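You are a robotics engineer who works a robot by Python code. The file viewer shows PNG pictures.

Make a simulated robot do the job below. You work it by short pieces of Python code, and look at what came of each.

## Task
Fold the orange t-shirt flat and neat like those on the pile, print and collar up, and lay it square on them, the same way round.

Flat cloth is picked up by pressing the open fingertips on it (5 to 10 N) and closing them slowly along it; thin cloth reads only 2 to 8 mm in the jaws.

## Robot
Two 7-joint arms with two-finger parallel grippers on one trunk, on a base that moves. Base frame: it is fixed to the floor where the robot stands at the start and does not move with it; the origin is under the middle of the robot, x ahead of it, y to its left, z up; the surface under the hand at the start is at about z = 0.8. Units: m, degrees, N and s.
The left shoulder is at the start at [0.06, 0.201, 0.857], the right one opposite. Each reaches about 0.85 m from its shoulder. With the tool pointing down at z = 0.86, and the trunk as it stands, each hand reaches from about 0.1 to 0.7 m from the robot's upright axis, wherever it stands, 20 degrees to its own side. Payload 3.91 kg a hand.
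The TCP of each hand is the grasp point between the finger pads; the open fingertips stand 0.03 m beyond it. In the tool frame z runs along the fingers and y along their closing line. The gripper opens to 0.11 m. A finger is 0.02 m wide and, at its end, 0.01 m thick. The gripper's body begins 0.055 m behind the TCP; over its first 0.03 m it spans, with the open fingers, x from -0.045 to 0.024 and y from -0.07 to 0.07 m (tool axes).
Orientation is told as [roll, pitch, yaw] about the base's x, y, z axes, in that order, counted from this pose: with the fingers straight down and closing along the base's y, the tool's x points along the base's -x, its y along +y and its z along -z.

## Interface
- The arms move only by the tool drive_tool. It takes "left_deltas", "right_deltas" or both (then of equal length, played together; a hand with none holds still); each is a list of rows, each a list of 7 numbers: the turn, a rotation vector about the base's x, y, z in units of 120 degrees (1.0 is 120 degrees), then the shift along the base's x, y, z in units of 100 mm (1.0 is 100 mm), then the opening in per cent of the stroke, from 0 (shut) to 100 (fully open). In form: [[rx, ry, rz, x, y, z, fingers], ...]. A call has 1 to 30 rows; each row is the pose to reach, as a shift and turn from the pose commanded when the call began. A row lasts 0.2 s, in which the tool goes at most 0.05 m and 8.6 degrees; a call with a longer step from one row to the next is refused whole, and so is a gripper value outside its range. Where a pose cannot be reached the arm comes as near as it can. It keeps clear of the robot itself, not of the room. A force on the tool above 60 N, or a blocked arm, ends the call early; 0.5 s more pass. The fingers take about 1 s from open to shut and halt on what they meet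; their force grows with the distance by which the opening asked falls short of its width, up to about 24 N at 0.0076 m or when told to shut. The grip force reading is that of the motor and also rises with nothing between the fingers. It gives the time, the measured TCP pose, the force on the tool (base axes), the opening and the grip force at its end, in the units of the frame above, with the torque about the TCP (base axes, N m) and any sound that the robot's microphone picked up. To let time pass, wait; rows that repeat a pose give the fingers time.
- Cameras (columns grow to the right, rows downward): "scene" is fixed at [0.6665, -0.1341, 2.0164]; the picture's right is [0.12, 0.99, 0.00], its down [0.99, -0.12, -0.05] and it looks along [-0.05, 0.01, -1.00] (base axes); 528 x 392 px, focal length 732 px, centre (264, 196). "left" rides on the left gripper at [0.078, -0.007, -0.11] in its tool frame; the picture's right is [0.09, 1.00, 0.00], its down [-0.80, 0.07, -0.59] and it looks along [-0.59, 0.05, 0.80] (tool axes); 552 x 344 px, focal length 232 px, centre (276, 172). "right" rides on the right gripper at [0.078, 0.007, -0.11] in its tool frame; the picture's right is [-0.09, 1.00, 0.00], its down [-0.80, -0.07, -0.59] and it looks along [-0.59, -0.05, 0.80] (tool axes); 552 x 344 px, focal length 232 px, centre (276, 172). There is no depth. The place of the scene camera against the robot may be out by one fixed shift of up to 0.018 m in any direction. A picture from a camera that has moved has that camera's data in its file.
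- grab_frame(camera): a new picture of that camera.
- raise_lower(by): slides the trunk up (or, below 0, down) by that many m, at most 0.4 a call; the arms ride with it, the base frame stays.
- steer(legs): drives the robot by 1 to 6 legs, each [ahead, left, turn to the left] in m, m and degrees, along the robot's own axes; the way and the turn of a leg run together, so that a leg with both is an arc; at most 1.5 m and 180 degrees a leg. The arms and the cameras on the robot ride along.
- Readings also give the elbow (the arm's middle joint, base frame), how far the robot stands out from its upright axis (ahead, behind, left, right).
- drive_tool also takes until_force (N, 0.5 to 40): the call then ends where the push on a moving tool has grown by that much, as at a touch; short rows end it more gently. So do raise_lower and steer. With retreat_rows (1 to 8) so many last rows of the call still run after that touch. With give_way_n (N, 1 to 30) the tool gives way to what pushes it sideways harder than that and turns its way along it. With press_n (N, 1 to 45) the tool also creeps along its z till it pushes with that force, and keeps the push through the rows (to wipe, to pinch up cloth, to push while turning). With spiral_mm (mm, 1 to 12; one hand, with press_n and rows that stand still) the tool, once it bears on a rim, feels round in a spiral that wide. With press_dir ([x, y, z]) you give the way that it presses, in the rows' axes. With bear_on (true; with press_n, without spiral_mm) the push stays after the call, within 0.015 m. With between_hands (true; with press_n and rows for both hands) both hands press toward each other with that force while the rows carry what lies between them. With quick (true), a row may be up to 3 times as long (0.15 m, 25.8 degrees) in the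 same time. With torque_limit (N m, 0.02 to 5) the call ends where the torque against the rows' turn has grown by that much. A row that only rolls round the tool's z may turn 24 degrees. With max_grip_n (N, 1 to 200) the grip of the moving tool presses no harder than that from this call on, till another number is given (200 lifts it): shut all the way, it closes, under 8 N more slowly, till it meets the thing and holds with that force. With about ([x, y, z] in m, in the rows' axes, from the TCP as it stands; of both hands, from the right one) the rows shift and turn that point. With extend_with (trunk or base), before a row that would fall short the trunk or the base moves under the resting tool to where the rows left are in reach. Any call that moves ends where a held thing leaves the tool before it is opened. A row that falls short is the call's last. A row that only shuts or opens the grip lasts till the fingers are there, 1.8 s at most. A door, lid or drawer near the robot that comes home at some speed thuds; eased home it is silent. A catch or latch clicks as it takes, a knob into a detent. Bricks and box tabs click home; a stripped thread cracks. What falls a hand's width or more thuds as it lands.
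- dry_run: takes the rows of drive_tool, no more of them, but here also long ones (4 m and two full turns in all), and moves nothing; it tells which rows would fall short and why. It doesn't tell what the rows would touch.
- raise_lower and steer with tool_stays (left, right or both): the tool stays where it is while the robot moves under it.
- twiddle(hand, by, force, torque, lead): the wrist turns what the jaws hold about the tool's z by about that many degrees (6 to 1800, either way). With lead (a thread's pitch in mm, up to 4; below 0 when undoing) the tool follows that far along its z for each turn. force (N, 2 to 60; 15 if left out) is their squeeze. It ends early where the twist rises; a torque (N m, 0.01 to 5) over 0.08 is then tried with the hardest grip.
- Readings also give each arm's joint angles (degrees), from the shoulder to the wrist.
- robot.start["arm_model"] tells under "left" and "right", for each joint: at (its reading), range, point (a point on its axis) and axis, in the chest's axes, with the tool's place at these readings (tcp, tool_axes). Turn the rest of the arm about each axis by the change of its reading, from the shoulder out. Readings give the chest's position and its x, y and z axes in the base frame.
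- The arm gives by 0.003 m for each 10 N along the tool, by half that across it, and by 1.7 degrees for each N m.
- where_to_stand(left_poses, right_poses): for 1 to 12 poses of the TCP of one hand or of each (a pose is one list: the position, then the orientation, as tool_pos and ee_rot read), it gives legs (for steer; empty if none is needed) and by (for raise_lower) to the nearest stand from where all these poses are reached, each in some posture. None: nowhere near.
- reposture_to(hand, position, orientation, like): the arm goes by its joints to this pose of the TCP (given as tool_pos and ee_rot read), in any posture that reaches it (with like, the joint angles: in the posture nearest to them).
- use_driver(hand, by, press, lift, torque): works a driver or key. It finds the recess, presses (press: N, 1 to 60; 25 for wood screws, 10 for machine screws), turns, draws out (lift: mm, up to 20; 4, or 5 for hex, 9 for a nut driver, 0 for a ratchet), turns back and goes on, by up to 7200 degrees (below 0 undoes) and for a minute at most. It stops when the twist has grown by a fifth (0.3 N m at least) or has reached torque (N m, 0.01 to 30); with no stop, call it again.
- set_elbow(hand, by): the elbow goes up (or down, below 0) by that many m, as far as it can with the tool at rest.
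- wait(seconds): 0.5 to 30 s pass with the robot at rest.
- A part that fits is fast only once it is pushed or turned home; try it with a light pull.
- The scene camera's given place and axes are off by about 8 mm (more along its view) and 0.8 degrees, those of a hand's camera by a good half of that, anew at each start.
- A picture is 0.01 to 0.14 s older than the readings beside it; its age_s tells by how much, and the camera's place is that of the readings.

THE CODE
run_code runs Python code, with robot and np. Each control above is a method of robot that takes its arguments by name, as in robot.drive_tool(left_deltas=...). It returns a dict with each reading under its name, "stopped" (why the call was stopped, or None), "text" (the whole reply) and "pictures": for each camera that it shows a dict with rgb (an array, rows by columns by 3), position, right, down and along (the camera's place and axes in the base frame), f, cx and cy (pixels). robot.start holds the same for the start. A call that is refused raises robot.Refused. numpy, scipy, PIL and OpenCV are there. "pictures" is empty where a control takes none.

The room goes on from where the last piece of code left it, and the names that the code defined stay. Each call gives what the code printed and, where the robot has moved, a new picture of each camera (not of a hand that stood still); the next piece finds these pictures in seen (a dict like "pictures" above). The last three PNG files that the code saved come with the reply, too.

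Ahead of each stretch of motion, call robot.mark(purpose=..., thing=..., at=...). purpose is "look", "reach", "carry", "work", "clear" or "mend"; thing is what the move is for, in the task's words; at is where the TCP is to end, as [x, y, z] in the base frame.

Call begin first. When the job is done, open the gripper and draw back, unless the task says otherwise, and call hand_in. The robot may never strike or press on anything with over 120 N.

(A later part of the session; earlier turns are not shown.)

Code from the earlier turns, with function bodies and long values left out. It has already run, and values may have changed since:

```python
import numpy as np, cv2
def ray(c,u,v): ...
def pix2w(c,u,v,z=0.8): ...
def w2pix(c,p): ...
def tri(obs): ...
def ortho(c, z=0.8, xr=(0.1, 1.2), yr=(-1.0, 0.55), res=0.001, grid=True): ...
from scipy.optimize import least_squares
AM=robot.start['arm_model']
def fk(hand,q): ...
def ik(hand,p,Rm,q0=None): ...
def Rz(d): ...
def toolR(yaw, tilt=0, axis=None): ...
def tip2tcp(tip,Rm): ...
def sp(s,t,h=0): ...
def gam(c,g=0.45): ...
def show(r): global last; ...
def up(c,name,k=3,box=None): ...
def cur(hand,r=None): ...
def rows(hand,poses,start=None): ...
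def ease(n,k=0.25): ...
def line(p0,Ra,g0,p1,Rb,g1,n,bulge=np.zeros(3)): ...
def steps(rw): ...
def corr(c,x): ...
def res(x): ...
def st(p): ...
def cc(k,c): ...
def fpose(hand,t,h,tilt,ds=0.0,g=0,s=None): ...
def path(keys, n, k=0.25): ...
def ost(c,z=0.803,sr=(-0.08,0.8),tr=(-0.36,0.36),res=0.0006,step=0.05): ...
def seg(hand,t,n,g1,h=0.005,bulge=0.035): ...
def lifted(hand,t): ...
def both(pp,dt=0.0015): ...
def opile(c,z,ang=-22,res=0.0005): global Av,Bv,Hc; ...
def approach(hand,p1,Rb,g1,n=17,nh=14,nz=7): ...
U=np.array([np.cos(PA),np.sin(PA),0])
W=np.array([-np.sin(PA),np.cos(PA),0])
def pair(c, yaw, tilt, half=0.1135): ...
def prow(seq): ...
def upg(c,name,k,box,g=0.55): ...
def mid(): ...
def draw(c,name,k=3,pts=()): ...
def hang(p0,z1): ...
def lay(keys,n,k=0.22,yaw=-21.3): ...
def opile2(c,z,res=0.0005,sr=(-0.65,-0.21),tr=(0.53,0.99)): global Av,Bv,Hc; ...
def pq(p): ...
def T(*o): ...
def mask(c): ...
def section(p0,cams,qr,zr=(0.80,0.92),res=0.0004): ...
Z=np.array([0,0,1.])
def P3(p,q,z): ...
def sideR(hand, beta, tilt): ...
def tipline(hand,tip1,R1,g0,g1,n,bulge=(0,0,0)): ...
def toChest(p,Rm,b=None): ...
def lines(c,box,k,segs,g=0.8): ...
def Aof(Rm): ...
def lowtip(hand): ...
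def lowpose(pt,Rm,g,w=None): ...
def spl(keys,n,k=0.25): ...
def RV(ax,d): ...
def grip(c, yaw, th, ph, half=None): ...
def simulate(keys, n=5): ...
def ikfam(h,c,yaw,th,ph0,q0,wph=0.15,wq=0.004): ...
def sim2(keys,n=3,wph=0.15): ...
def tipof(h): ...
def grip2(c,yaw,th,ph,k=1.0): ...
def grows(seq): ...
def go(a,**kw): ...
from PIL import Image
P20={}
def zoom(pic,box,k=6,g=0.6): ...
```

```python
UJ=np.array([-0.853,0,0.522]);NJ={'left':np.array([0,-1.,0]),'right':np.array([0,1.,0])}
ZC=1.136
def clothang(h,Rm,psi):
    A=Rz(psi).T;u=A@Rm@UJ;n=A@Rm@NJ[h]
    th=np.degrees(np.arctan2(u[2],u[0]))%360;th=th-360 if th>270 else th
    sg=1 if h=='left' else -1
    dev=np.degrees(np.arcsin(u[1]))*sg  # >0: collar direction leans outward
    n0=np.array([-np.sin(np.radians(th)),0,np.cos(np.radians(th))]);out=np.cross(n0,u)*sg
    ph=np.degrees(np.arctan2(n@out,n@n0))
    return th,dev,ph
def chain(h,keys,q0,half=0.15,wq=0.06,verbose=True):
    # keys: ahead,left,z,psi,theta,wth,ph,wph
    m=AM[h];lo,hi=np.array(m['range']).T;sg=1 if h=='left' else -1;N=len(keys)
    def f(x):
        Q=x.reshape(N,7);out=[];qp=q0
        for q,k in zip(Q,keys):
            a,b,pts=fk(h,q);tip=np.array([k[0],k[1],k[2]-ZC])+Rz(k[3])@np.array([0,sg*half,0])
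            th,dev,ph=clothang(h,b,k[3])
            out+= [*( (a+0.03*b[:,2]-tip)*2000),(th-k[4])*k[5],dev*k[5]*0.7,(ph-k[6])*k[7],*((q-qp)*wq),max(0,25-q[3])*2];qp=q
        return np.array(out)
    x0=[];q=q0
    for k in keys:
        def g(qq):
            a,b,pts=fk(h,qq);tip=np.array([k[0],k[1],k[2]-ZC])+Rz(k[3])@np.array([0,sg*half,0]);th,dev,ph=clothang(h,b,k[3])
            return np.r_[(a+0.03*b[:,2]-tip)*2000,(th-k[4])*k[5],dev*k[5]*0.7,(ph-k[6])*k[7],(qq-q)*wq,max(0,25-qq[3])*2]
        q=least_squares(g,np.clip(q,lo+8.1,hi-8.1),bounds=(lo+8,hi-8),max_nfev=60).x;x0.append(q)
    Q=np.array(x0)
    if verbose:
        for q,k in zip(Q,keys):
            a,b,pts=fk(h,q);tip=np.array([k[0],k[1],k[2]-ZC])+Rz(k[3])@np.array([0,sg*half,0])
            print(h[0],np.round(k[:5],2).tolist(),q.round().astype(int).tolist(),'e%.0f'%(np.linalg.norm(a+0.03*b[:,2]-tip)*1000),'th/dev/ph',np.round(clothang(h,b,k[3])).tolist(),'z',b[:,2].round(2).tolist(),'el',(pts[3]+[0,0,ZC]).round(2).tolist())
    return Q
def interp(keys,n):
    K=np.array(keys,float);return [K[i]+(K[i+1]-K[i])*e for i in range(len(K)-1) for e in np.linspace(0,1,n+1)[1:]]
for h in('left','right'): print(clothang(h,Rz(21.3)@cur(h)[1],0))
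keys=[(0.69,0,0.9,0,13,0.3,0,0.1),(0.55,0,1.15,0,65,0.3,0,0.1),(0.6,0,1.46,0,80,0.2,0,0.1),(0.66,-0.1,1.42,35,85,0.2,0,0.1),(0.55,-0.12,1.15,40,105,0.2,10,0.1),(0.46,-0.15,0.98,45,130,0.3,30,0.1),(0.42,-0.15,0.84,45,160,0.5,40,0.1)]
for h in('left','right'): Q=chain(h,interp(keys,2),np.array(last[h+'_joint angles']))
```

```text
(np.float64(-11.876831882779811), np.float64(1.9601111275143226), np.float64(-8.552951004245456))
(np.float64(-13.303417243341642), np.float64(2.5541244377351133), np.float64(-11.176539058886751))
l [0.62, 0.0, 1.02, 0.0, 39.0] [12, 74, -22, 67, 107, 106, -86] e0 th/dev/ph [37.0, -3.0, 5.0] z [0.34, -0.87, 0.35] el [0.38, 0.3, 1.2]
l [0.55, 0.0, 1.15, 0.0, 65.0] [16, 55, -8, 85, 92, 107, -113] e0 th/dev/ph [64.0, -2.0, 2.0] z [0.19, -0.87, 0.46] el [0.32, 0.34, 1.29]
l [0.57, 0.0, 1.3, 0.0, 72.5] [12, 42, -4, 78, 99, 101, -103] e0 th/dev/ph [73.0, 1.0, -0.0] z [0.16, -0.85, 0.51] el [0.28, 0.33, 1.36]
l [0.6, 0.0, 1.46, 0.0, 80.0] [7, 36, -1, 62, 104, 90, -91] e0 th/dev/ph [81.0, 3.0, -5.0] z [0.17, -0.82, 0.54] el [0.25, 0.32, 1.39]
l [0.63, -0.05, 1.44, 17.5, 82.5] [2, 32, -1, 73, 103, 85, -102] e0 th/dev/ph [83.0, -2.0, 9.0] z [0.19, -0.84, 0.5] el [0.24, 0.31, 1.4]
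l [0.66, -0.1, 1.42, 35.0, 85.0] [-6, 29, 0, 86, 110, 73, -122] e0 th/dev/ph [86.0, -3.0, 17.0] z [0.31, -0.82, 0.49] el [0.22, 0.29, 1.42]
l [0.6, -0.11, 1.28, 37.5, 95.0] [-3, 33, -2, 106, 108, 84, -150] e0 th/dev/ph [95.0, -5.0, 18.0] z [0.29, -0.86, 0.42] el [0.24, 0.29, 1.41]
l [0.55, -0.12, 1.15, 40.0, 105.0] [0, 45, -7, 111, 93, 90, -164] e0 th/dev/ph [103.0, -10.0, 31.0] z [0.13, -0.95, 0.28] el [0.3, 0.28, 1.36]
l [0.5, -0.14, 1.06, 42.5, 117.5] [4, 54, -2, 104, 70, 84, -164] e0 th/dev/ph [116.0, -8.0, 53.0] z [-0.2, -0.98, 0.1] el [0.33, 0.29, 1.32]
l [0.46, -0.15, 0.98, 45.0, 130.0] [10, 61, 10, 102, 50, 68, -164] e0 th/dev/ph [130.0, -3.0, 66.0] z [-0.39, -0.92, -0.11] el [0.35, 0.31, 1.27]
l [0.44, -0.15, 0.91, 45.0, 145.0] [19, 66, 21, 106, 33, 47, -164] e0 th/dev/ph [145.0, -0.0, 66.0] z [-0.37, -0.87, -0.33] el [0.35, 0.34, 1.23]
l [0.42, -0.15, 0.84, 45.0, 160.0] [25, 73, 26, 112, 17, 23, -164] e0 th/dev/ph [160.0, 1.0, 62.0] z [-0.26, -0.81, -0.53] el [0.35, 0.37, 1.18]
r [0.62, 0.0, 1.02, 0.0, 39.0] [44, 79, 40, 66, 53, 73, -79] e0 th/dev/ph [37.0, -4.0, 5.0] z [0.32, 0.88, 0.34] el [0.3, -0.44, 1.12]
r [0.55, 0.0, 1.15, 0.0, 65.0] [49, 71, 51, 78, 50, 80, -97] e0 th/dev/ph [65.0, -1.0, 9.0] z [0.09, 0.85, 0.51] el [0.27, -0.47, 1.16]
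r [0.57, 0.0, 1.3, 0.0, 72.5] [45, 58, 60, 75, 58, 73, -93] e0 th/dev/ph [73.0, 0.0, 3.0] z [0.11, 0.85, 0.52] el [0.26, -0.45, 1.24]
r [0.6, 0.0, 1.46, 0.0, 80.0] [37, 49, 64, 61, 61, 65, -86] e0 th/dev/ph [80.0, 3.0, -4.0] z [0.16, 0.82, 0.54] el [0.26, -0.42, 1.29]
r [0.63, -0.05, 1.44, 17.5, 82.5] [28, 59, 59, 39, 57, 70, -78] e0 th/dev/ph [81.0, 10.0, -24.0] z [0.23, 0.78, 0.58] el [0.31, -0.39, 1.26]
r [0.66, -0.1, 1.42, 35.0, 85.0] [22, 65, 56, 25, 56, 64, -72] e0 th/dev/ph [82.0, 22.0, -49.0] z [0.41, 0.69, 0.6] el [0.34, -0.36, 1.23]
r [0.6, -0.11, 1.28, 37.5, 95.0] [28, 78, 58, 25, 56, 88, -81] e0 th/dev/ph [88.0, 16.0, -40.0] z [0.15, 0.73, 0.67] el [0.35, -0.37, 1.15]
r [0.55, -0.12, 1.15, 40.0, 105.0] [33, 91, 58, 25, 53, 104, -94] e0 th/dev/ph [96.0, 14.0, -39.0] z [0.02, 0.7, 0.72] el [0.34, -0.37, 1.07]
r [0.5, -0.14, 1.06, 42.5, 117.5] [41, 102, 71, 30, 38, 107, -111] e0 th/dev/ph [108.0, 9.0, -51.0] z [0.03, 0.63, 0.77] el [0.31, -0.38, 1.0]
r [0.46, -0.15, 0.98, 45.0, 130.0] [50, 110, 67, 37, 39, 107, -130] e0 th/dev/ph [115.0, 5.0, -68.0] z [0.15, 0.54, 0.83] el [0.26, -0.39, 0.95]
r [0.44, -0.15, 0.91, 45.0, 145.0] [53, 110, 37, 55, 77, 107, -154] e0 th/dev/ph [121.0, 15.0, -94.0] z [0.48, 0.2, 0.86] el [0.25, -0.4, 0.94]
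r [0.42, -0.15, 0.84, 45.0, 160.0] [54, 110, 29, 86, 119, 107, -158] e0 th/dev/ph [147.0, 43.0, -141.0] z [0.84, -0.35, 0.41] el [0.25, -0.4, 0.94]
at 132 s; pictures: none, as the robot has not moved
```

```python
keys=[(0.69,0,0.9,0,13,0.3,0,0.1),(0.55,0,1.15,0,65,0.3,0,0.1),(0.6,0,1.46,0,80,0.2,0,0.1),(0.62,-0.25,1.42,5,85,0.2,0,0.1),(0.5,-0.26,1.15,5,105,0.2,30,0.1),(0.42,-0.27,0.98,5,130,0.3,70,0.15),(0.34,-0.28,0.84,5,160,0.5,100,0.2)]
for h in('left','right'): Q=chain(h,interp(keys,2),np.array(last[h+'_joint angles']))
```

```text
l [0.62, 0.0, 1.02, 0.0, 39.0] [12, 74, -22, 67, 107, 106, -86] e0 th/dev/ph [37.0, -3.0, 5.0] z [0.34, -0.87, 0.35] el [0.38, 0.3, 1.2]
l [0.55, 0.0, 1.15, 0.0, 65.0] [16, 55, -8, 85, 92, 107, -113] e0 th/dev/ph [64.0, -2.0, 2.0] z [0.19, -0.87, 0.46] el [0.32, 0.34, 1.29]
l [0.57, 0.0, 1.3, 0.0, 72.5] [12, 42, -4, 78, 99, 101, -103] e0 th/dev/ph [73.0, 1.0, -0.0] z [0.16, -0.85, 0.51] el [0.28, 0.33, 1.36]
l [0.6, 0.0, 1.46, 0.0, 80.0] [7, 36, -1, 62, 104, 90, -91] e0 th/dev/ph [81.0, 3.0, -5.0] z [0.17, -0.82, 0.54] el [0.25, 0.32, 1.39]
l [0.61, -0.12, 1.44, 2.5, 82.5] [-4, 42, 1, 61, 102, 84, -97] e0 th/dev/ph [82.0, -1.0, 2.0] z [0.07, -0.86, 0.51] el [0.28, 0.27, 1.38]
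l [0.62, -0.25, 1.42, 5.0, 85.0] [-14, 50, 3, 58, 104, 74, -107] e0 th/dev/ph [85.0, -2.0, 4.0] z [0.06, -0.86, 0.5] el [0.31, 0.22, 1.36]
l [0.56, -0.26, 1.28, 5.0, 95.0] [-11, 59, 2, 65, 95, 93, -123] e0 th/dev/ph [94.0, -3.0, 17.0] z [-0.2, -0.86, 0.46] el [0.34, 0.21, 1.32]
l [0.5, -0.26, 1.15, 5.0, 105.0] [-10, 71, -1, 64, 81, 105, -138] e0 th/dev/ph [104.0, -3.0, 29.0] z [-0.44, -0.82, 0.37] el [0.37, 0.19, 1.26]
l [0.46, -0.26, 1.06, 5.0, 117.5] [-10, 78, 0, 56, 62, 107, -145] e0 th/dev/ph [117.0, -4.0, 42.0] z [-0.66, -0.73, 0.16] el [0.38, 0.17, 1.22]
l [0.42, -0.27, 0.98, 5.0, 130.0] [-14, 85, 1, 48, 43, 107, -146] e0 th/dev/ph [131.0, -5.0, 61.0] z [-0.84, -0.53, -0.12] el [0.39, 0.13, 1.19]
l [0.38, -0.28, 0.91, 5.0, 145.0] [-25, 91, -5, 43, 29, 107, -147] e0 th/dev/ph [145.0, -1.0, 82.0] z [-0.9, -0.2, -0.4] el [0.37, 0.07, 1.18]
l [0.34, -0.28, 0.84, 5.0, 160.0] [-36, 94, -12, 47, 21, 97, -142] e0 th/dev/ph [160.0, 0.0, 100.0] z [-0.79, 0.08, -0.61] el [0.33, 0.01, 1.18]
r [0.62, 0.0, 1.02, 0.0, 39.0] [44, 79, 40, 66, 53, 73, -79] e0 th/dev/ph [37.0, -4.0, 5.0] z [0.32, 0.88, 0.34] el [0.3, -0.44, 1.12]
r [0.55, 0.0, 1.15, 0.0, 65.0] [49, 71, 51, 78, 50, 80, -97] e0 th/dev/ph [65.0, -1.0, 9.0] z [0.09, 0.85, 0.51] el [0.27, -0.47, 1.16]
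r [0.57, 0.0, 1.3, 0.0, 72.5] [45, 58, 60, 75, 58, 73, -93] e0 th/dev/ph [73.0, 0.0, 3.0] z [0.11, 0.85, 0.52] el [0.26, -0.45, 1.24]
r [0.6, 0.0, 1.46, 0.0, 80.0] [37, 49, 64, 61, 61, 65, -86] e0 th/dev/ph [80.0, 3.0, -4.0] z [0.16, 0.82, 0.54] el [0.26, -0.42, 1.29]
r [0.61, -0.12, 1.44, 2.5, 82.5] [43, 52, 62, 48, 58, 76, -80] e0 th/dev/ph [82.0, 5.0, -12.0] z [0.23, 0.8, 0.56] el [0.25, -0.44, 1.27]
r [0.62, -0.25, 1.42, 5.0, 85.0] [44, 58, 60, 28, 57, 82, -73] e0 th/dev/ph [83.0, 9.0, -23.0] z [0.35, 0.72, 0.6] el [0.26, -0.45, 1.24]
r [0.56, -0.26, 1.28, 5.0, 95.0] [48, 71, 63, 27, 52, 107, -79] e0 th/dev/ph [90.0, 6.0, -10.0] z [0.07, 0.79, 0.61] el [0.27, -0.46, 1.16]
r [0.5, -0.26, 1.15, 5.0, 105.0] [64, 84, 77, 45, 32, 107, -97] e0 th/dev/ph [96.0, 6.0, -14.0] z [0.08, 0.78, 0.62] el [0.2, -0.5, 1.07]
r [0.46, -0.26, 1.06, 5.0, 117.5] [73, 95, 88, 48, 12, 107, -111] e0 th/dev/ph [104.0, -2.0, -23.0] z [0.13, 0.81, 0.57] el [0.16, -0.49, 1.0]
r [0.42, -0.27, 0.98, 5.0, 130.0] [64, 63, 52, 51, -13, 107, -151] e0 th/dev/ph [141.0, -52.0, 30.0] z [-0.14, 0.86, -0.49] el [0.19, -0.51, 1.19]
r [0.38, -0.28, 0.91, 5.0, 145.0] [23, 65, 12, 68, -59, 107, -164] e0 th/dev/ph [158.0, -4.0, 118.0] z [-0.76, -0.42, -0.49] el [0.34, -0.36, 1.23]
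r [0.34, -0.28, 0.84, 5.0, 160.0] [37, 68, 25, 74, -65, 101, -164] e0 th/dev/ph [160.0, -2.0, 107.0] z [-0.75, -0.3, -0.59] el [0.31, -0.42, 1.19]
at 132 s; pictures: none, as the robot has not moved
```

```python
a={}
for h,sg in(('left',1),('right',-1)):
    pt=lowtip(h);Rm=cur(h)[1];w=last[h+'_grip_width']
    poses=[lowpose(pt+e*(0.02*Z-0.004*U-sg*(0.001 if h=='left' else 0.004)*W),RV(U,-sg*8*e)@RV(-W,5*e)@Rm,30,w) for e in ease(5,0.3)]
    print(h,poses[-1][1][:,2]@Z)
    a[h+'_deltas']=rows(h,poses)
robot.mark(purpose='mend',thing='orange t-shirt: lift the top half off the hem half',at=[float(x) for x in poses[-1][0]])
r=go(a)
```

```text
left -0.0751519362222663
right -0.1288000524124672
((np.float64(0.0043), np.float64(2.4)), (np.float64(0.0043), np.float64(2.4))) every row is in reach
stopped: None t 133.6
left [0.6457, -0.5441, 0.9334] [-86.1, 5.5, 11.5] F [0.0, 0.6, -0.2] w 0.0312 g 1.0 q [7.3, 76.1, -26.4, 64.0, 106.9, 80.1, -47.7]
right [0.542, -0.8584, 0.929] [82.7, 5.1, -54.3] F [-0.3, 0.0, -0.4] w 0.0329 g 0.1 q [32.1, 76.6, 25.0, 59.3, 57.3, 51.1, -39.3]
base [-0.0408, -0.4553, -21.3] chest [-0.0376, -0.4541, 1.1358]
at 134 s; pictures: scene, right, left
```

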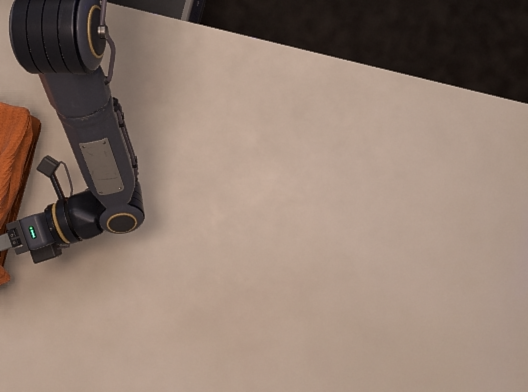

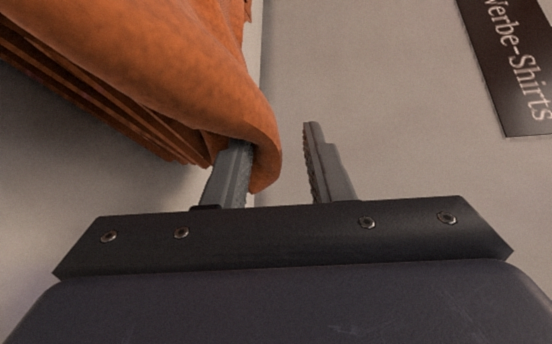

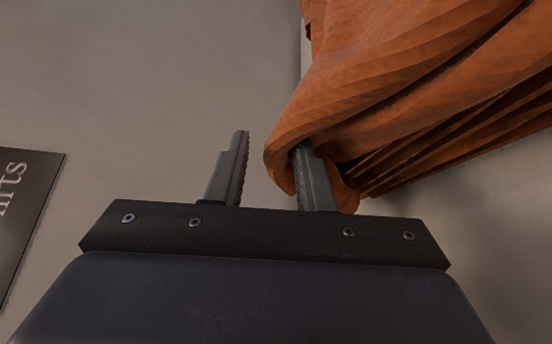

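```python
P21=dict(seen)
zoom(P21['left'],(230,80,420,220)).save('/tmp/zl.png')
zoom(P21['right'],(140,80,330,220)).save('/tmp/zr.png')
```

```text
at 134 s; pictures: zl.png, zr.png
```

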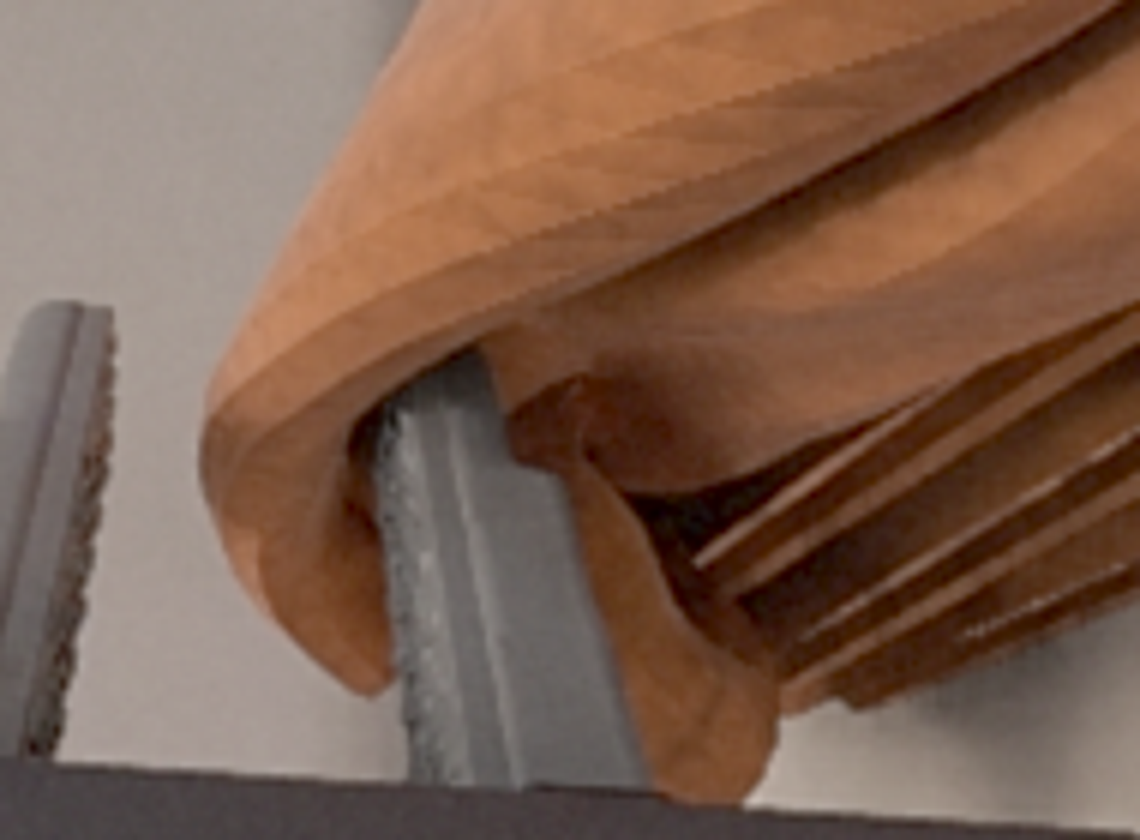

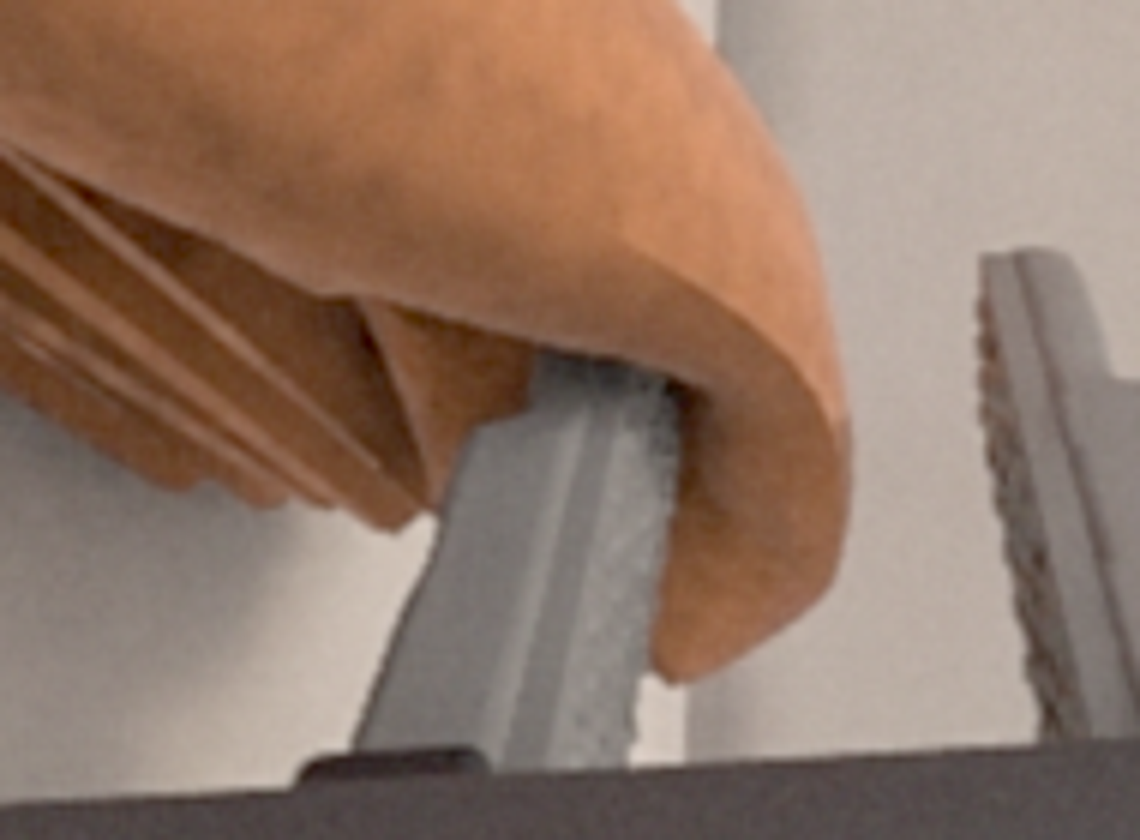

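```python
a={}
n=9;E=ease(n,0.3)
for h,sg in(('left',1),('right',-1)):
    pt=lowtip(h);Rm=cur(h)[1];w=last[h+'_grip_width']
    poses=[]
    for i,e in enumerate(E):
        g=30 if h=='left' else max(0,30-5*(i+1))
        ww=w if h=='left' else max(0.004,min(w,(30-5*(i-1))*0.0011))
        poses.append(lowpose(pt+e*(0.032*Z-0.009*U+(0.010 if h=='left' else 0.011)*W),RV(-W,8*e)@Rm,g,ww))
    a[h+'_deltas']=rows(h,poses)
robot.mark(purpose='mend',thing='orange t-shirt: lift the top half off the hem half',at=[float(x) for x in poses[-1][0]])
r=go(a)
```

```text
((np.float64(0.005), np.float64(1.18)), (np.float64(0.0032), np.float64(1.18))) every row is in reach
stopped: None t 136.1
left [0.6389, -0.5308, 0.9636] [-90.4, -1.1, 11.1] F [-0.3, 0.4, 0.1] w 0.0312 g 0.0 q [8.1, 72.4, -25.3, 68.1, 107.1, 84.0, -55.8]
right [0.5351, -0.845, 0.9444] [87.2, -1.3, -54.2] F [-0.2, -0.1, -0.5] w 0.0062 g 4.2 q [35.0, 76.3, 29.9, 64.4, 59.3, 49.8, -50.9]
base [-0.0408, -0.4553, -21.3] chest [-0.0377, -0.454, 1.1358]
at 136 s; pictures: scene, right, left
```

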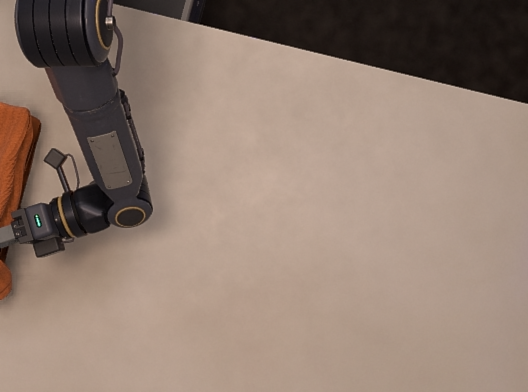

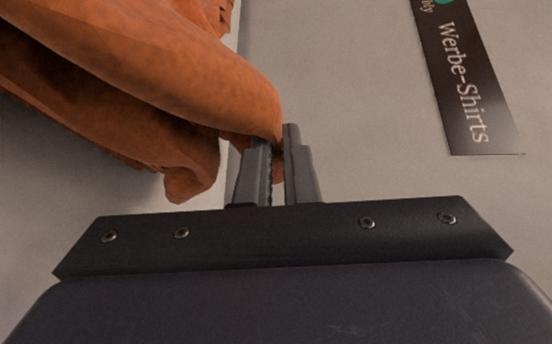

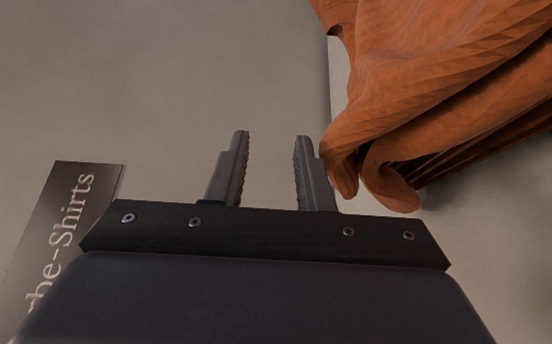

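```python
P22=dict(seen)
zoom(P22['left'],(260,0,552,240),k=4).save('/tmp/zl.png')
zoom(P22['right'],(40,0,330,240),k=4).save('/tmp/zr.png')
zoom(P22['scene'],(0,90,120,320),k=5,g=0.8).save('/tmp/zs.png')
for h in('left','right'): print(h,pq(lowtip(h)),lowtip(h)[2])
```

```text
left [ 0.8055 -0.2849  0.9482] 0.9482126541939285
right [ 0.8238 -0.5651  0.9398] 0.9398393820431366
at 136 s; pictures: zl.png, zr.png, zs.png
```

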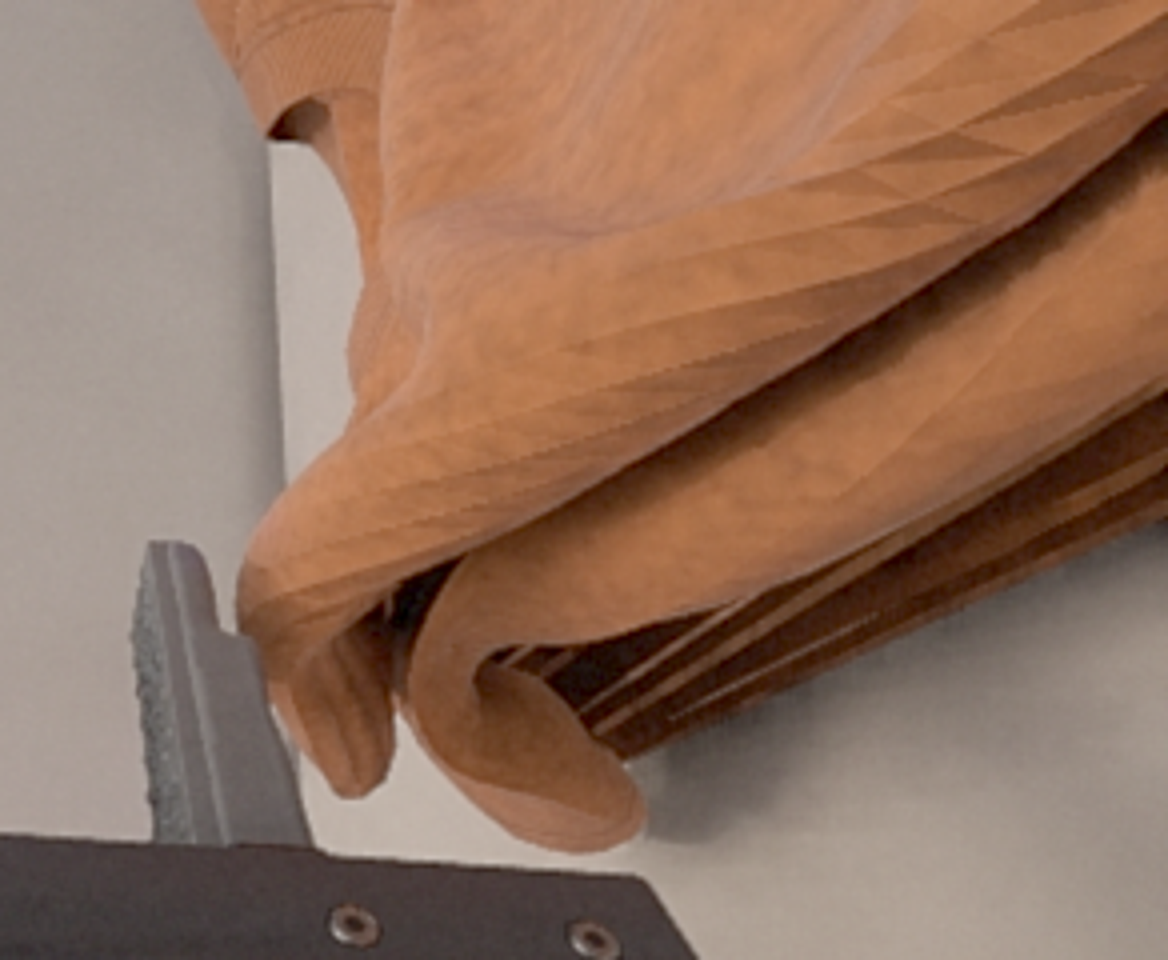

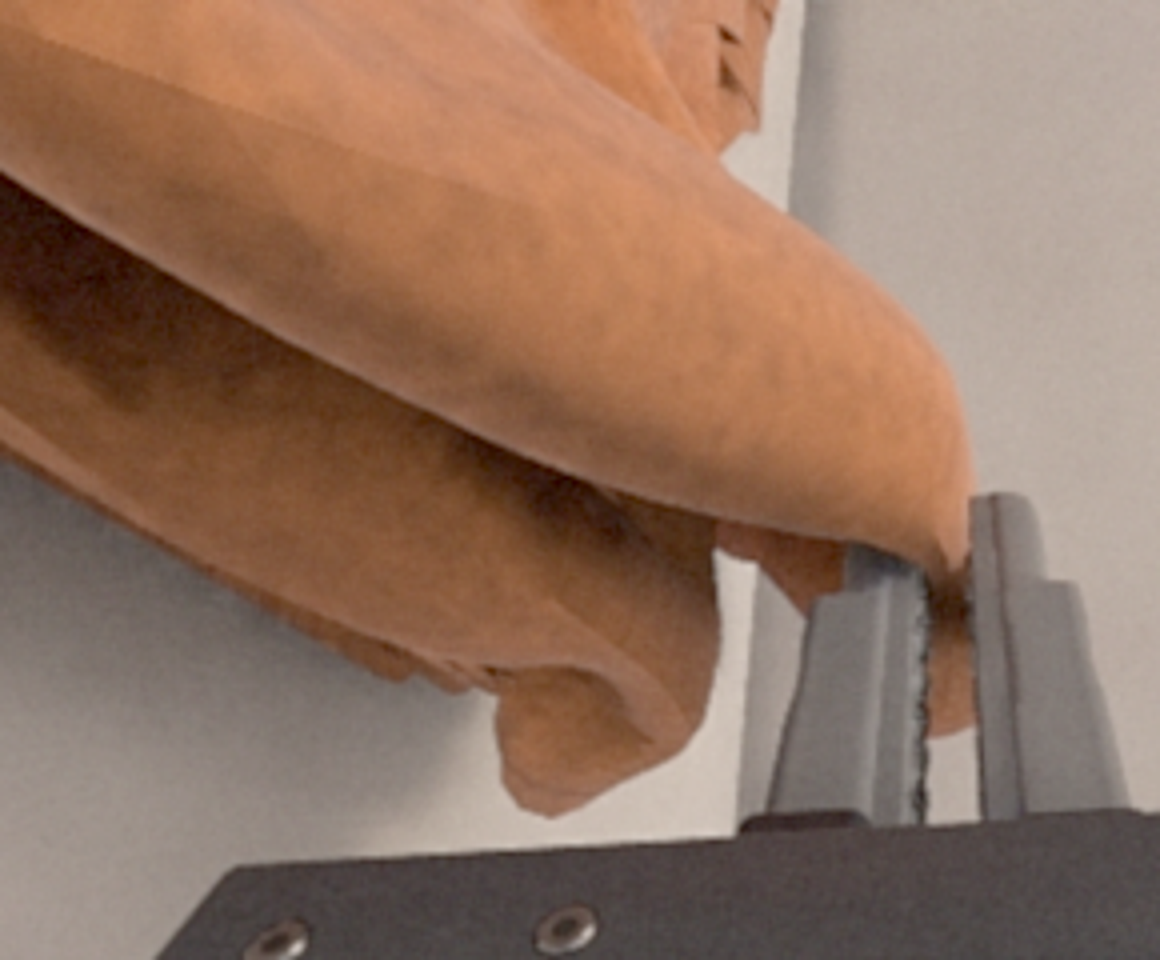

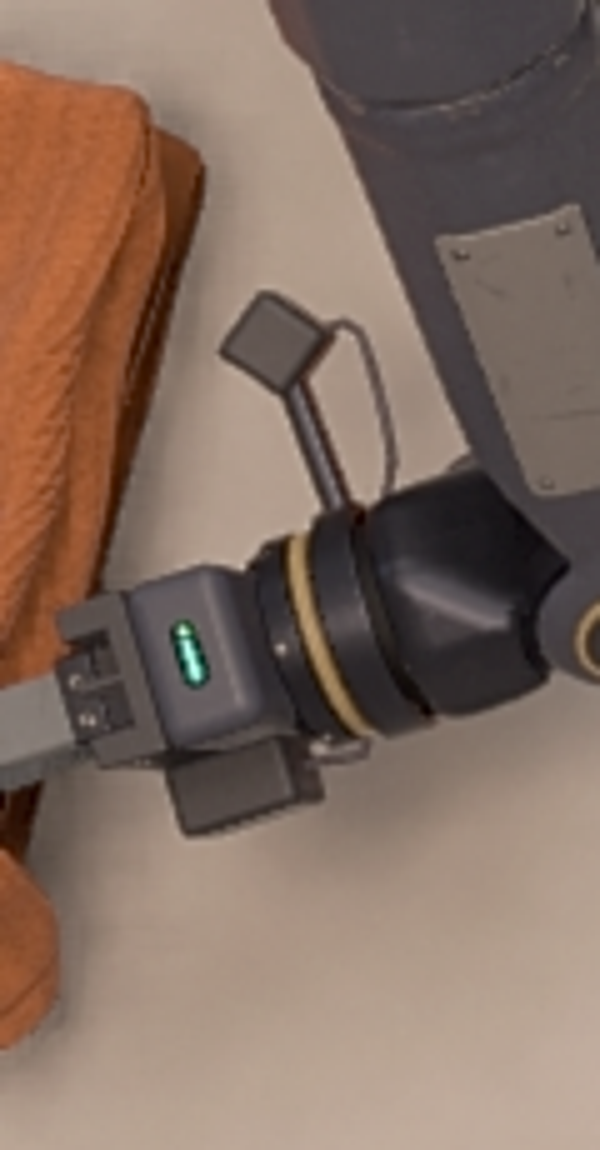

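```python
cs=cc('scene',P22['scene']);cl=cc('left',P22['left']);cr=cc('right',P22['right'])
def curve_x(c1,pts1,c2,pts2):
    # for every point of pts1 find the place on polyline pts2 whose ray meets it
    P2=np.array(pts2,float);tt=np.linspace(0,len(P2)-1,200);D=np.c_[np.interp(tt,range(len(P2)),P2[:,0]),np.interp(tt,range(len(P2)),P2[:,1])]
    for u,v in pts1:
        best=min(((tri([(c1,u,v),(c2,*d)])) for d in D),key=lambda x:np.abs(np.array(x[1])).sum())
        print((round(u),round(v)),pq(best[0]),round(best[0][2],4),best[1])
zl=lambda P:[(260+x/4-0.5,y/4-0.5) for x,y in P];zs=lambda P:[(x/5-0.5,90+y/5-0.5) for x,y in P]
topS=zs([(150,120),(130,240),(75,370),(55,500),(20,620),(0,660),(-40,780),(-60,900)]);hemS=zs([(165,220),(130,330),(100,450),(70,600),(55,640),(20,760),(0,810)])
print('top mid');curve_x(cl,zl([(1100,110),(900,255),(620,420),(450,510),(300,590)]),cs,topS)
print('gap');curve_x(cl,zl([(1168,110),(900,300),(620,470),(450,565)]),cs,topS)
print('hem side');curve_x(cl,zl([(1168,330),(900,480),(700,570),(520,620)]),cs,hemS)
for nm,P in(('top',topS),('hem',hemS)): print(nm,[pq(pix2w(cs,u,v,0.88)).round(3).tolist() for u,v in P])
print('hem corner',[pq(pix2w(cs,u,v,0.86)).round(3).tolist() for u,v in zs([(0,850),(55,930),(55,1000),(5,1045)])])
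print('cam',pq(np.array(cl['position'])),cl['position'][2])
```

```text
top mid
(534, 27) [ 0.7095 -0.2856  0.8776] 0.8776 [array([ 0. , -0.1]), array([0.1, 0. ])]
(484, 63) [ 0.7245 -0.2846  0.8814] 0.8814 [array([-0. ,  0.4]), array([-0. , -0.1])]
(414, 104) [ 0.7442 -0.2788  0.8982] 0.8982 [array([-0. , -0.1]), array([0.1, 0. ])]
(372, 127) [ 0.7629 -0.2776  0.9099] 0.9099 [array([-0., -0.]), array([0.1, 0. ])]
(334, 147) [ 0.779  -0.2729  0.9256] 0.9256 [array([-0. , -0.1]), array([0.1, 0. ])]
gap
(552, 27) [ 0.7112 -0.2889  0.8683] 0.8683 [array([ 0. , -0.1]), array([0., 0.])]
(484, 74) [ 0.7318 -0.2872  0.8739] 0.8739 [array([-0. , -0.3]), array([0.1, 0.1])]
(414, 117) [ 0.7635 -0.2864  0.8849] 0.8849 [array([-0.1, -0.2]), array([0.1, 0. ])]
(372, 141) [ 0.7855 -0.2826  0.8993] 0.8993 [array([-0.1, -0.1]), array([0.1, 0. ])]
hem side
(552, 82) [ 0.7297 -0.2836  0.8481] 0.8481 [array([-0. , -0.3]), array([0.1, 0. ])]
(484, 120) [ 0.7569 -0.2829  0.852 ] 0.852 [array([-0. ,  0.1]), array([ 0., -0.])]
(434, 142) [ 0.7749 -0.2781  0.8672] 0.8672 [array([0. , 0.2]), array([-0., -0.])]
(390, 154) [ 0.7761 -0.2686  0.8947] 0.8947 [array([0. , 0.2]), array([-0., -0.])]
top [[0.586, -0.287, 0.88], [0.625, -0.283, 0.88], [0.669, -0.289, 0.88], [0.71, -0.285, 0.88], [0.749, -0.286, 0.88], [0.763, -0.288, 0.88], [0.802, -0.29, 0.88], [0.84, -0.287, 0.88]]
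hem [[0.616, -0.274, 0.88], [0.652, -0.276, 0.88], [0.691, -0.275, 0.88], [0.739, -0.272, 0.88], [0.752, -0.273, 0.88], [0.791, -0.274, 0.88], [0.808, -0.276, 0.88]]
hem corner [[0.822, -0.28, 0.86], [0.842, -0.256, 0.86], [0.864, -0.25, 0.86], [0.881, -0.262, 0.86]]
cam [ 0.6592 -0.2084  0.9636] 0.9635637948350112
at 136 s; pictures: none, as the robot has not moved
```

```python
Rm=cur('left')[1];pt=lowtip('left');w=last['left_grip_width']
K=[(*pq(pt),pt[2],0,30),(0.80,-0.266,0.938,-3,34),(0.797,-0.258,0.90,-12,40)]
S=spl(K,8,0.3)
poses=[lowpose(P3(*s[:3]),RV(U,-s[3])@RV(-W,s[3]*0.7)@Rm,float(s[4])) for s in S]
print(poses[-1][1][:,2]@Z)
robot.mark(purpose='mend',thing="orange t-shirt: the top half's left edge",at=[float(x) for x in poses[-1][0]])
r=robot.drive_tool(left_deltas=rows('left',poses));show(r)
```

```text
Traceback (most recent call last):
  File "code69", line 4, in <module>
    S=spl(K,8,0.3)
  File "code51", line 8, in spl
    K=np.array(keys,float);d=np.r_[0,np.cumsum(np.linalg.norm(np.diff(K[:,:3],axis=0),axis=1)+1e-4)];return PchipInterpolator(d/d[-1],K)(ease(n,k))
ValueError: setting an array element with a sequence. The requested array has an inhomogeneous shape after 1 dimensions. The detected shape was (3,) + inhomogeneous part.
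at 136 s; pictures: none, as the robot has not moved
```

```python
K=[(*pq(pt),0,30),(0.80,-0.266,0.938,-3,34),(0.797,-0.258,0.90,-12,40)]
S=spl(K,8,0.3)
poses=[lowpose(P3(*s[:3]),RV(U,-s[3])@RV(-W,s[3]*0.7)@Rm,float(s[4])) for s in S]
print(poses[-1][1][:,2]@Z)
robot.mark(purpose='mend',thing="orange t-shirt: the top half's left edge",at=[float(x) for x in poses[-1][0]])
r=robot.drive_tool(left_deltas=rows('left',poses));show(r)
```

```text
-0.24537960413409307
stopped: None t 138.4
left [0.6413, -0.5093, 0.9287] [-75.7, -1.0, 11.7] F [-0.2, 0.6, 0.1] w 0.0432 g 0.1 q [5.4, 71.4, -32.3, 69.7, 102.4, 76.5, -52.3]
right [0.535, -0.845, 0.9443] [87.1, -1.3, -54.2] F [-0.2, 0.1, -0.5] w 0.0062 g 5.4 q [35.0, 76.4, 29.8, 64.3, 59.2, 49.8, -50.9]
base [-0.0408, -0.4553, -21.3] chest [-0.0377, -0.4541, 1.1367]
at 138 s; pictures: scene, left
```

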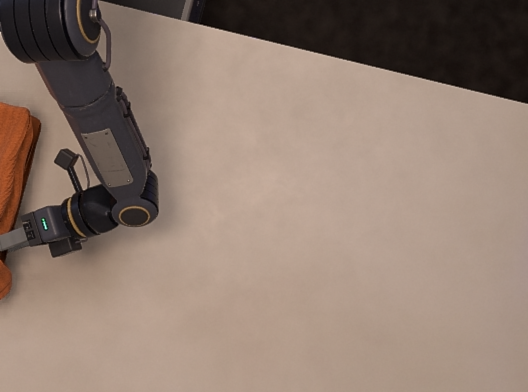

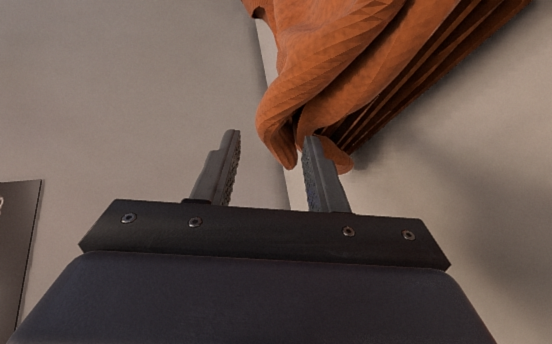

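```python
P23=dict(seen)
zoom(P23['left'],(200,0,492,240),k=4).save('/tmp/zl2.png')
print(last['text'])
g_=robot.grab_frame(camera='right');zoom(g_['pictures']['right'],(40,0,330,240),k=4).save('/tmp/zr.png')
```

```text
time_s: 138.4
left_tool_pos: [0.6413, -0.5093, 0.9287]
left_ee_rot: [-75.7, -1.0, 11.7]
left_contact_force: [-0.2, 0.6, 0.1]
left_wrist_torque: [-0.04, -0.05, 0.01]
left_grip_width: 0.0432
left_grasp_force: 0.1
left_joint angles: [5.4, 71.4, -32.3, 69.7, 102.4, 76.5, -52.3]
left_elbow: [0.409, -0.341, 1.228]
right_tool_pos: [0.535, -0.845, 0.9443]
right_ee_rot: [87.1, -1.3, -54.2]
right_contact_force: [-0.2, 0.1, -0.5]
right_wrist_torque: [0.03, -0.03, -0.02]
right_grip_width: 0.0062
right_grasp_force: 5.4
right_joint angles: [35.0, 76.4, 29.8, 64.3, 59.2, 49.8, -50.9]
right_elbow: [0.12, -0.9501, 1.147]
left joints allow a turn about the tool's z of: [120.0, -220.0]
trunk travel left (down, up): [-0.581, 0.009]
robot x, y, heading: [-0.0408, -0.4553, -21.3]
stands out: [0.7, 0.29, 0.42, 0.48]
chest position: [-0.0377, -0.4541, 1.1367]
chest axes: [[0.9326, -0.3609, -0.0029], [0.3609, 0.9326, 0.0002], [0.0026, -0.0013, 1.0]]
at 139 s; pictures: zl2.png, zr.png
```

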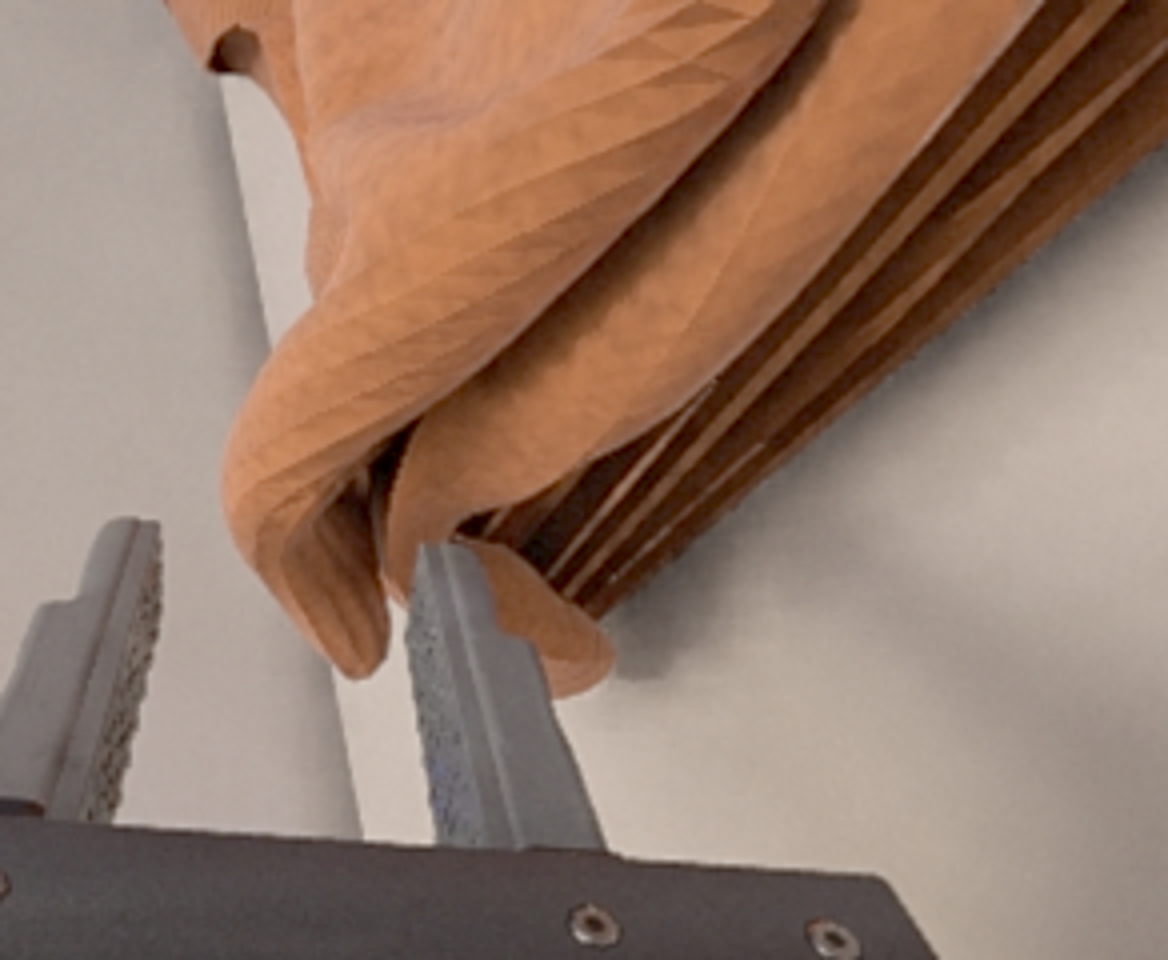

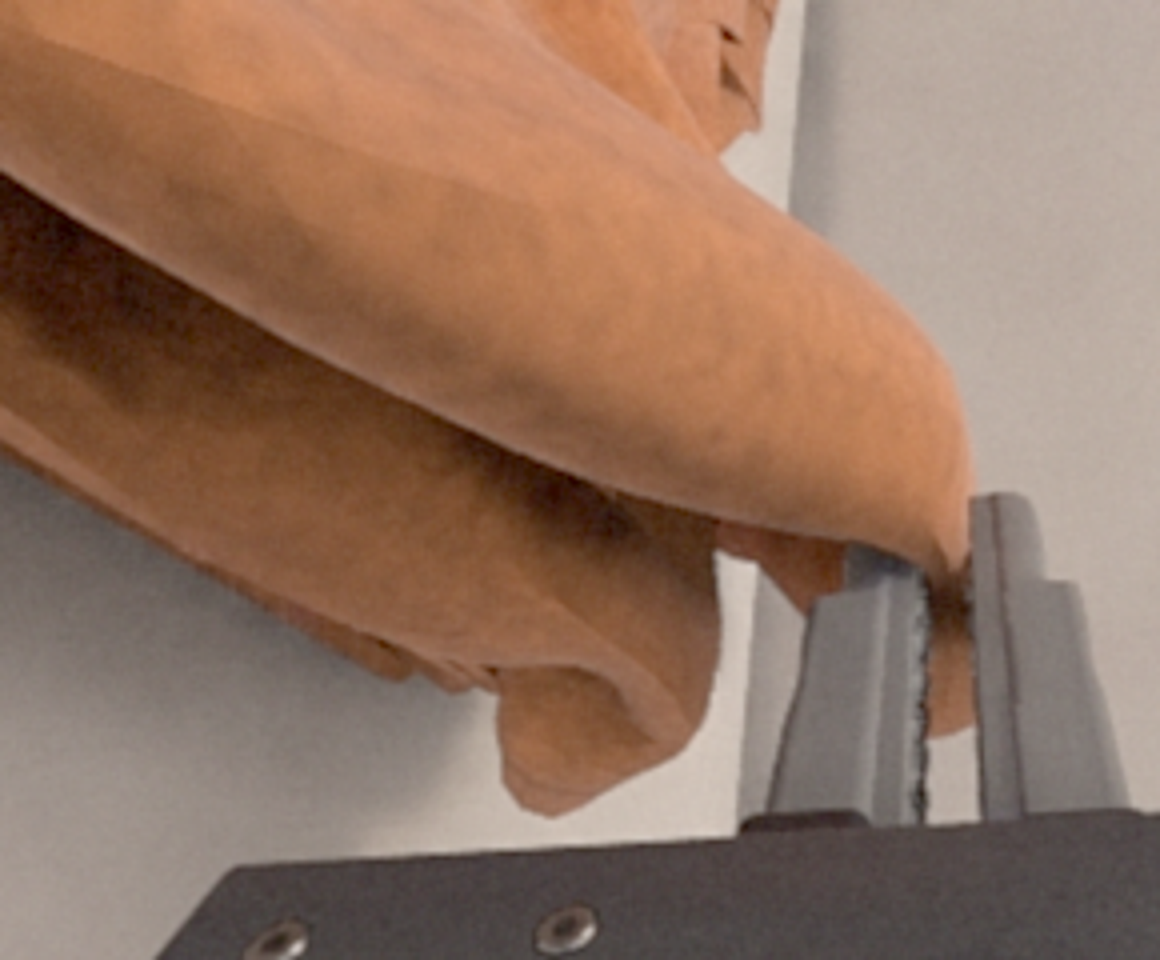

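```python
cl2=cc('left',P23['left']);zl2=lambda P:[(200+x/4-0.5,y/4-0.5) for x,y in P]
M={'shoulder tip':((350,797),(358,678)),'gap':((415,600),(390,465)),'apex':((238,595),(224,490)),'crease':((300,680),(283,560)),'hem arch':((478,675),(458,525)),'collar':((272,135),(210,68)),'pile corner':((630,760),(598,622)),'hem top':((462,560),(420,425)),'gap fleck':((388,610),(362,480)),'hem far tip':((645,810),(613,660)),'facet':((530,370),(455,220))}
for k,(a_,b_) in M.items():
    p,e=tri([(cl,*zl([a_])[0]),(cl2,*zl2([b_])[0])]);print(k,pq(p),e)
print(pq(lowtip('left')))
import linecache
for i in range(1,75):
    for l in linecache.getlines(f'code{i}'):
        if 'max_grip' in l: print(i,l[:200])
```

```text
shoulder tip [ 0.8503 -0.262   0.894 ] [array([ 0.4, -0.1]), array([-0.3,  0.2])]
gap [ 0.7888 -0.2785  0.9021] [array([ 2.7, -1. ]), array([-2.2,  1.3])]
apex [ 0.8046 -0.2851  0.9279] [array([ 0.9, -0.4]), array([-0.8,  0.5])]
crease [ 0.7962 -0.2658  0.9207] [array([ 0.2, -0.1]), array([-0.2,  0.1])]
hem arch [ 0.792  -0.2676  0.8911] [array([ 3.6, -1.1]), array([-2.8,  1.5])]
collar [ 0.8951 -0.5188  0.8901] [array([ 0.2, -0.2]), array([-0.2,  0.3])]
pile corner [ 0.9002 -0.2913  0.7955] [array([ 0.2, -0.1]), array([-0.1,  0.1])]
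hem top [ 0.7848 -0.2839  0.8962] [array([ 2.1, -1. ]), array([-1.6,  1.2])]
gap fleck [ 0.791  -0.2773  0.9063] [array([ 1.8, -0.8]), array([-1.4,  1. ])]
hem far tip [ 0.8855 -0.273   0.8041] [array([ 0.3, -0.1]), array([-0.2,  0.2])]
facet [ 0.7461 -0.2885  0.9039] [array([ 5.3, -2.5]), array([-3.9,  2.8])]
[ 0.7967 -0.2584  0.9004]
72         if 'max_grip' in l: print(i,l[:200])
at 139 s; pictures: none, as the robot has not moved
```

```python
from PIL import ImageDraw
Rm=cur('left')[1]
def fing(pt,Rm):
    A=Aof(Rm);x=Rm[:,0];return [pt+0.01*x,pt-0.01*x,pt-0.01*x-0.008*A,pt+0.01*x-0.008*A,pt+0.01*x]
ims=[]
for P_,c_,x0 in((P22,cl,260),(P23,cl2,200)):
    im=zoom(P_['left'],(x0,0,x0+292,240),k=4);d=ImageDraw.Draw(im)
    for pt,col in((lowtip('left'),'white'),(P3(0.803,-0.266,0.911),'lime'),(P3(0.812,-0.282,0.907),'cyan'),(P3(0.822,-0.30,0.901),'blue')):
        d.line([((w2pix(c_,p)[0]+0.5-x0)*4,(w2pix(c_,p)[1]+0.5)*4) for p in fing(pt,Rm)],fill=col,width=2)
    ims.append(im.crop((100,300,700,900)))
o=Image.new('RGB',(1200,600));o.paste(ims[0],(0,0));o.paste(ims[1],(600,0));o.save('/tmp/o.png')
```

```text
at 139 s; pictures: o.png
```

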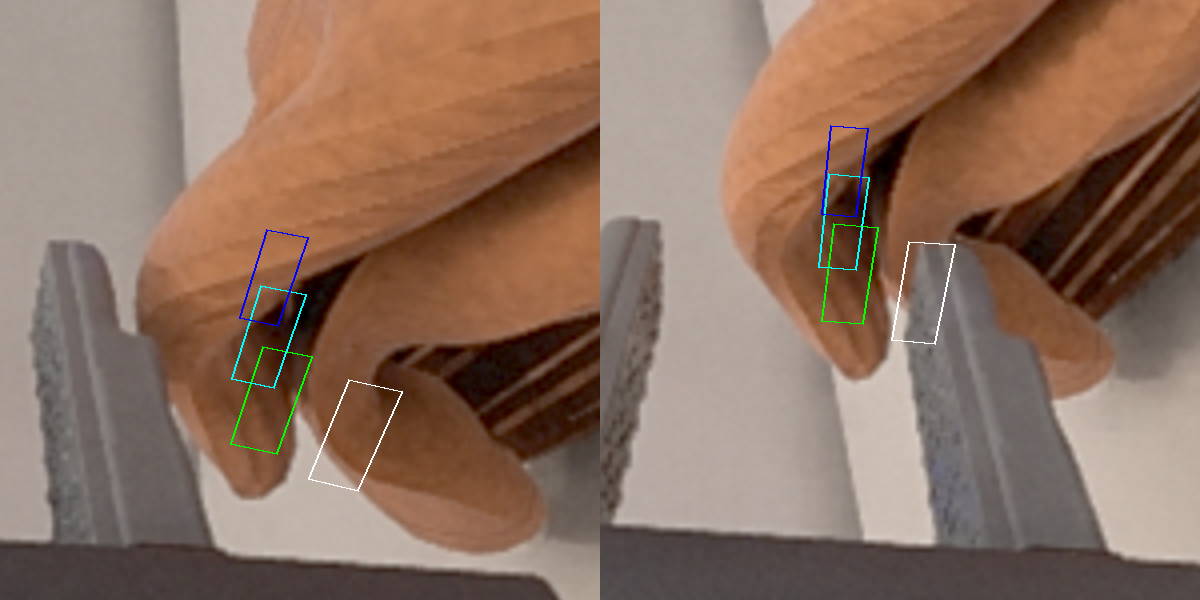

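```python
K=[(*pq(lowtip('left')),40),(0.800,-0.262,0.9105,40),(0.811,-0.281,0.906,40),(0.821,-0.299,0.898,40)]
S=spl(K,10,0.25)
poses=[lowpose(P3(*s[:3]),Rm,float(s[3]),last['left_grip_width']) for s in S]
robot.mark(purpose='mend',thing="orange t-shirt: the top half's left edge",at=[float(x) for x in poses[-1][0]])
r=robot.drive_tool(left_deltas=rows('left',poses),right_deltas=[[0,0,0,0,0,0,0]]*10);show(r)
```

```text
stopped: None t 140.9
left [0.6491, -0.5559, 0.9258] [-75.7, -1.0, 11.7] F [-0.1, 0.5, 0.3] w 0.0432 g 0.2 q [2.0, 74.4, -31.2, 65.7, 105.1, 72.4, -50.0]
right [0.5349, -0.8451, 0.9443] [87.1, -1.3, -54.2] F [-0.1, 0.2, -0.5] w 0.0062 g 4.6 q [35.0, 76.3, 29.8, 64.4, 59.2, 49.8, -50.9]
base [-0.0408, -0.4553, -21.3] chest [-0.0377, -0.4542, 1.1365]
at 141 s; pictures: scene, left
```

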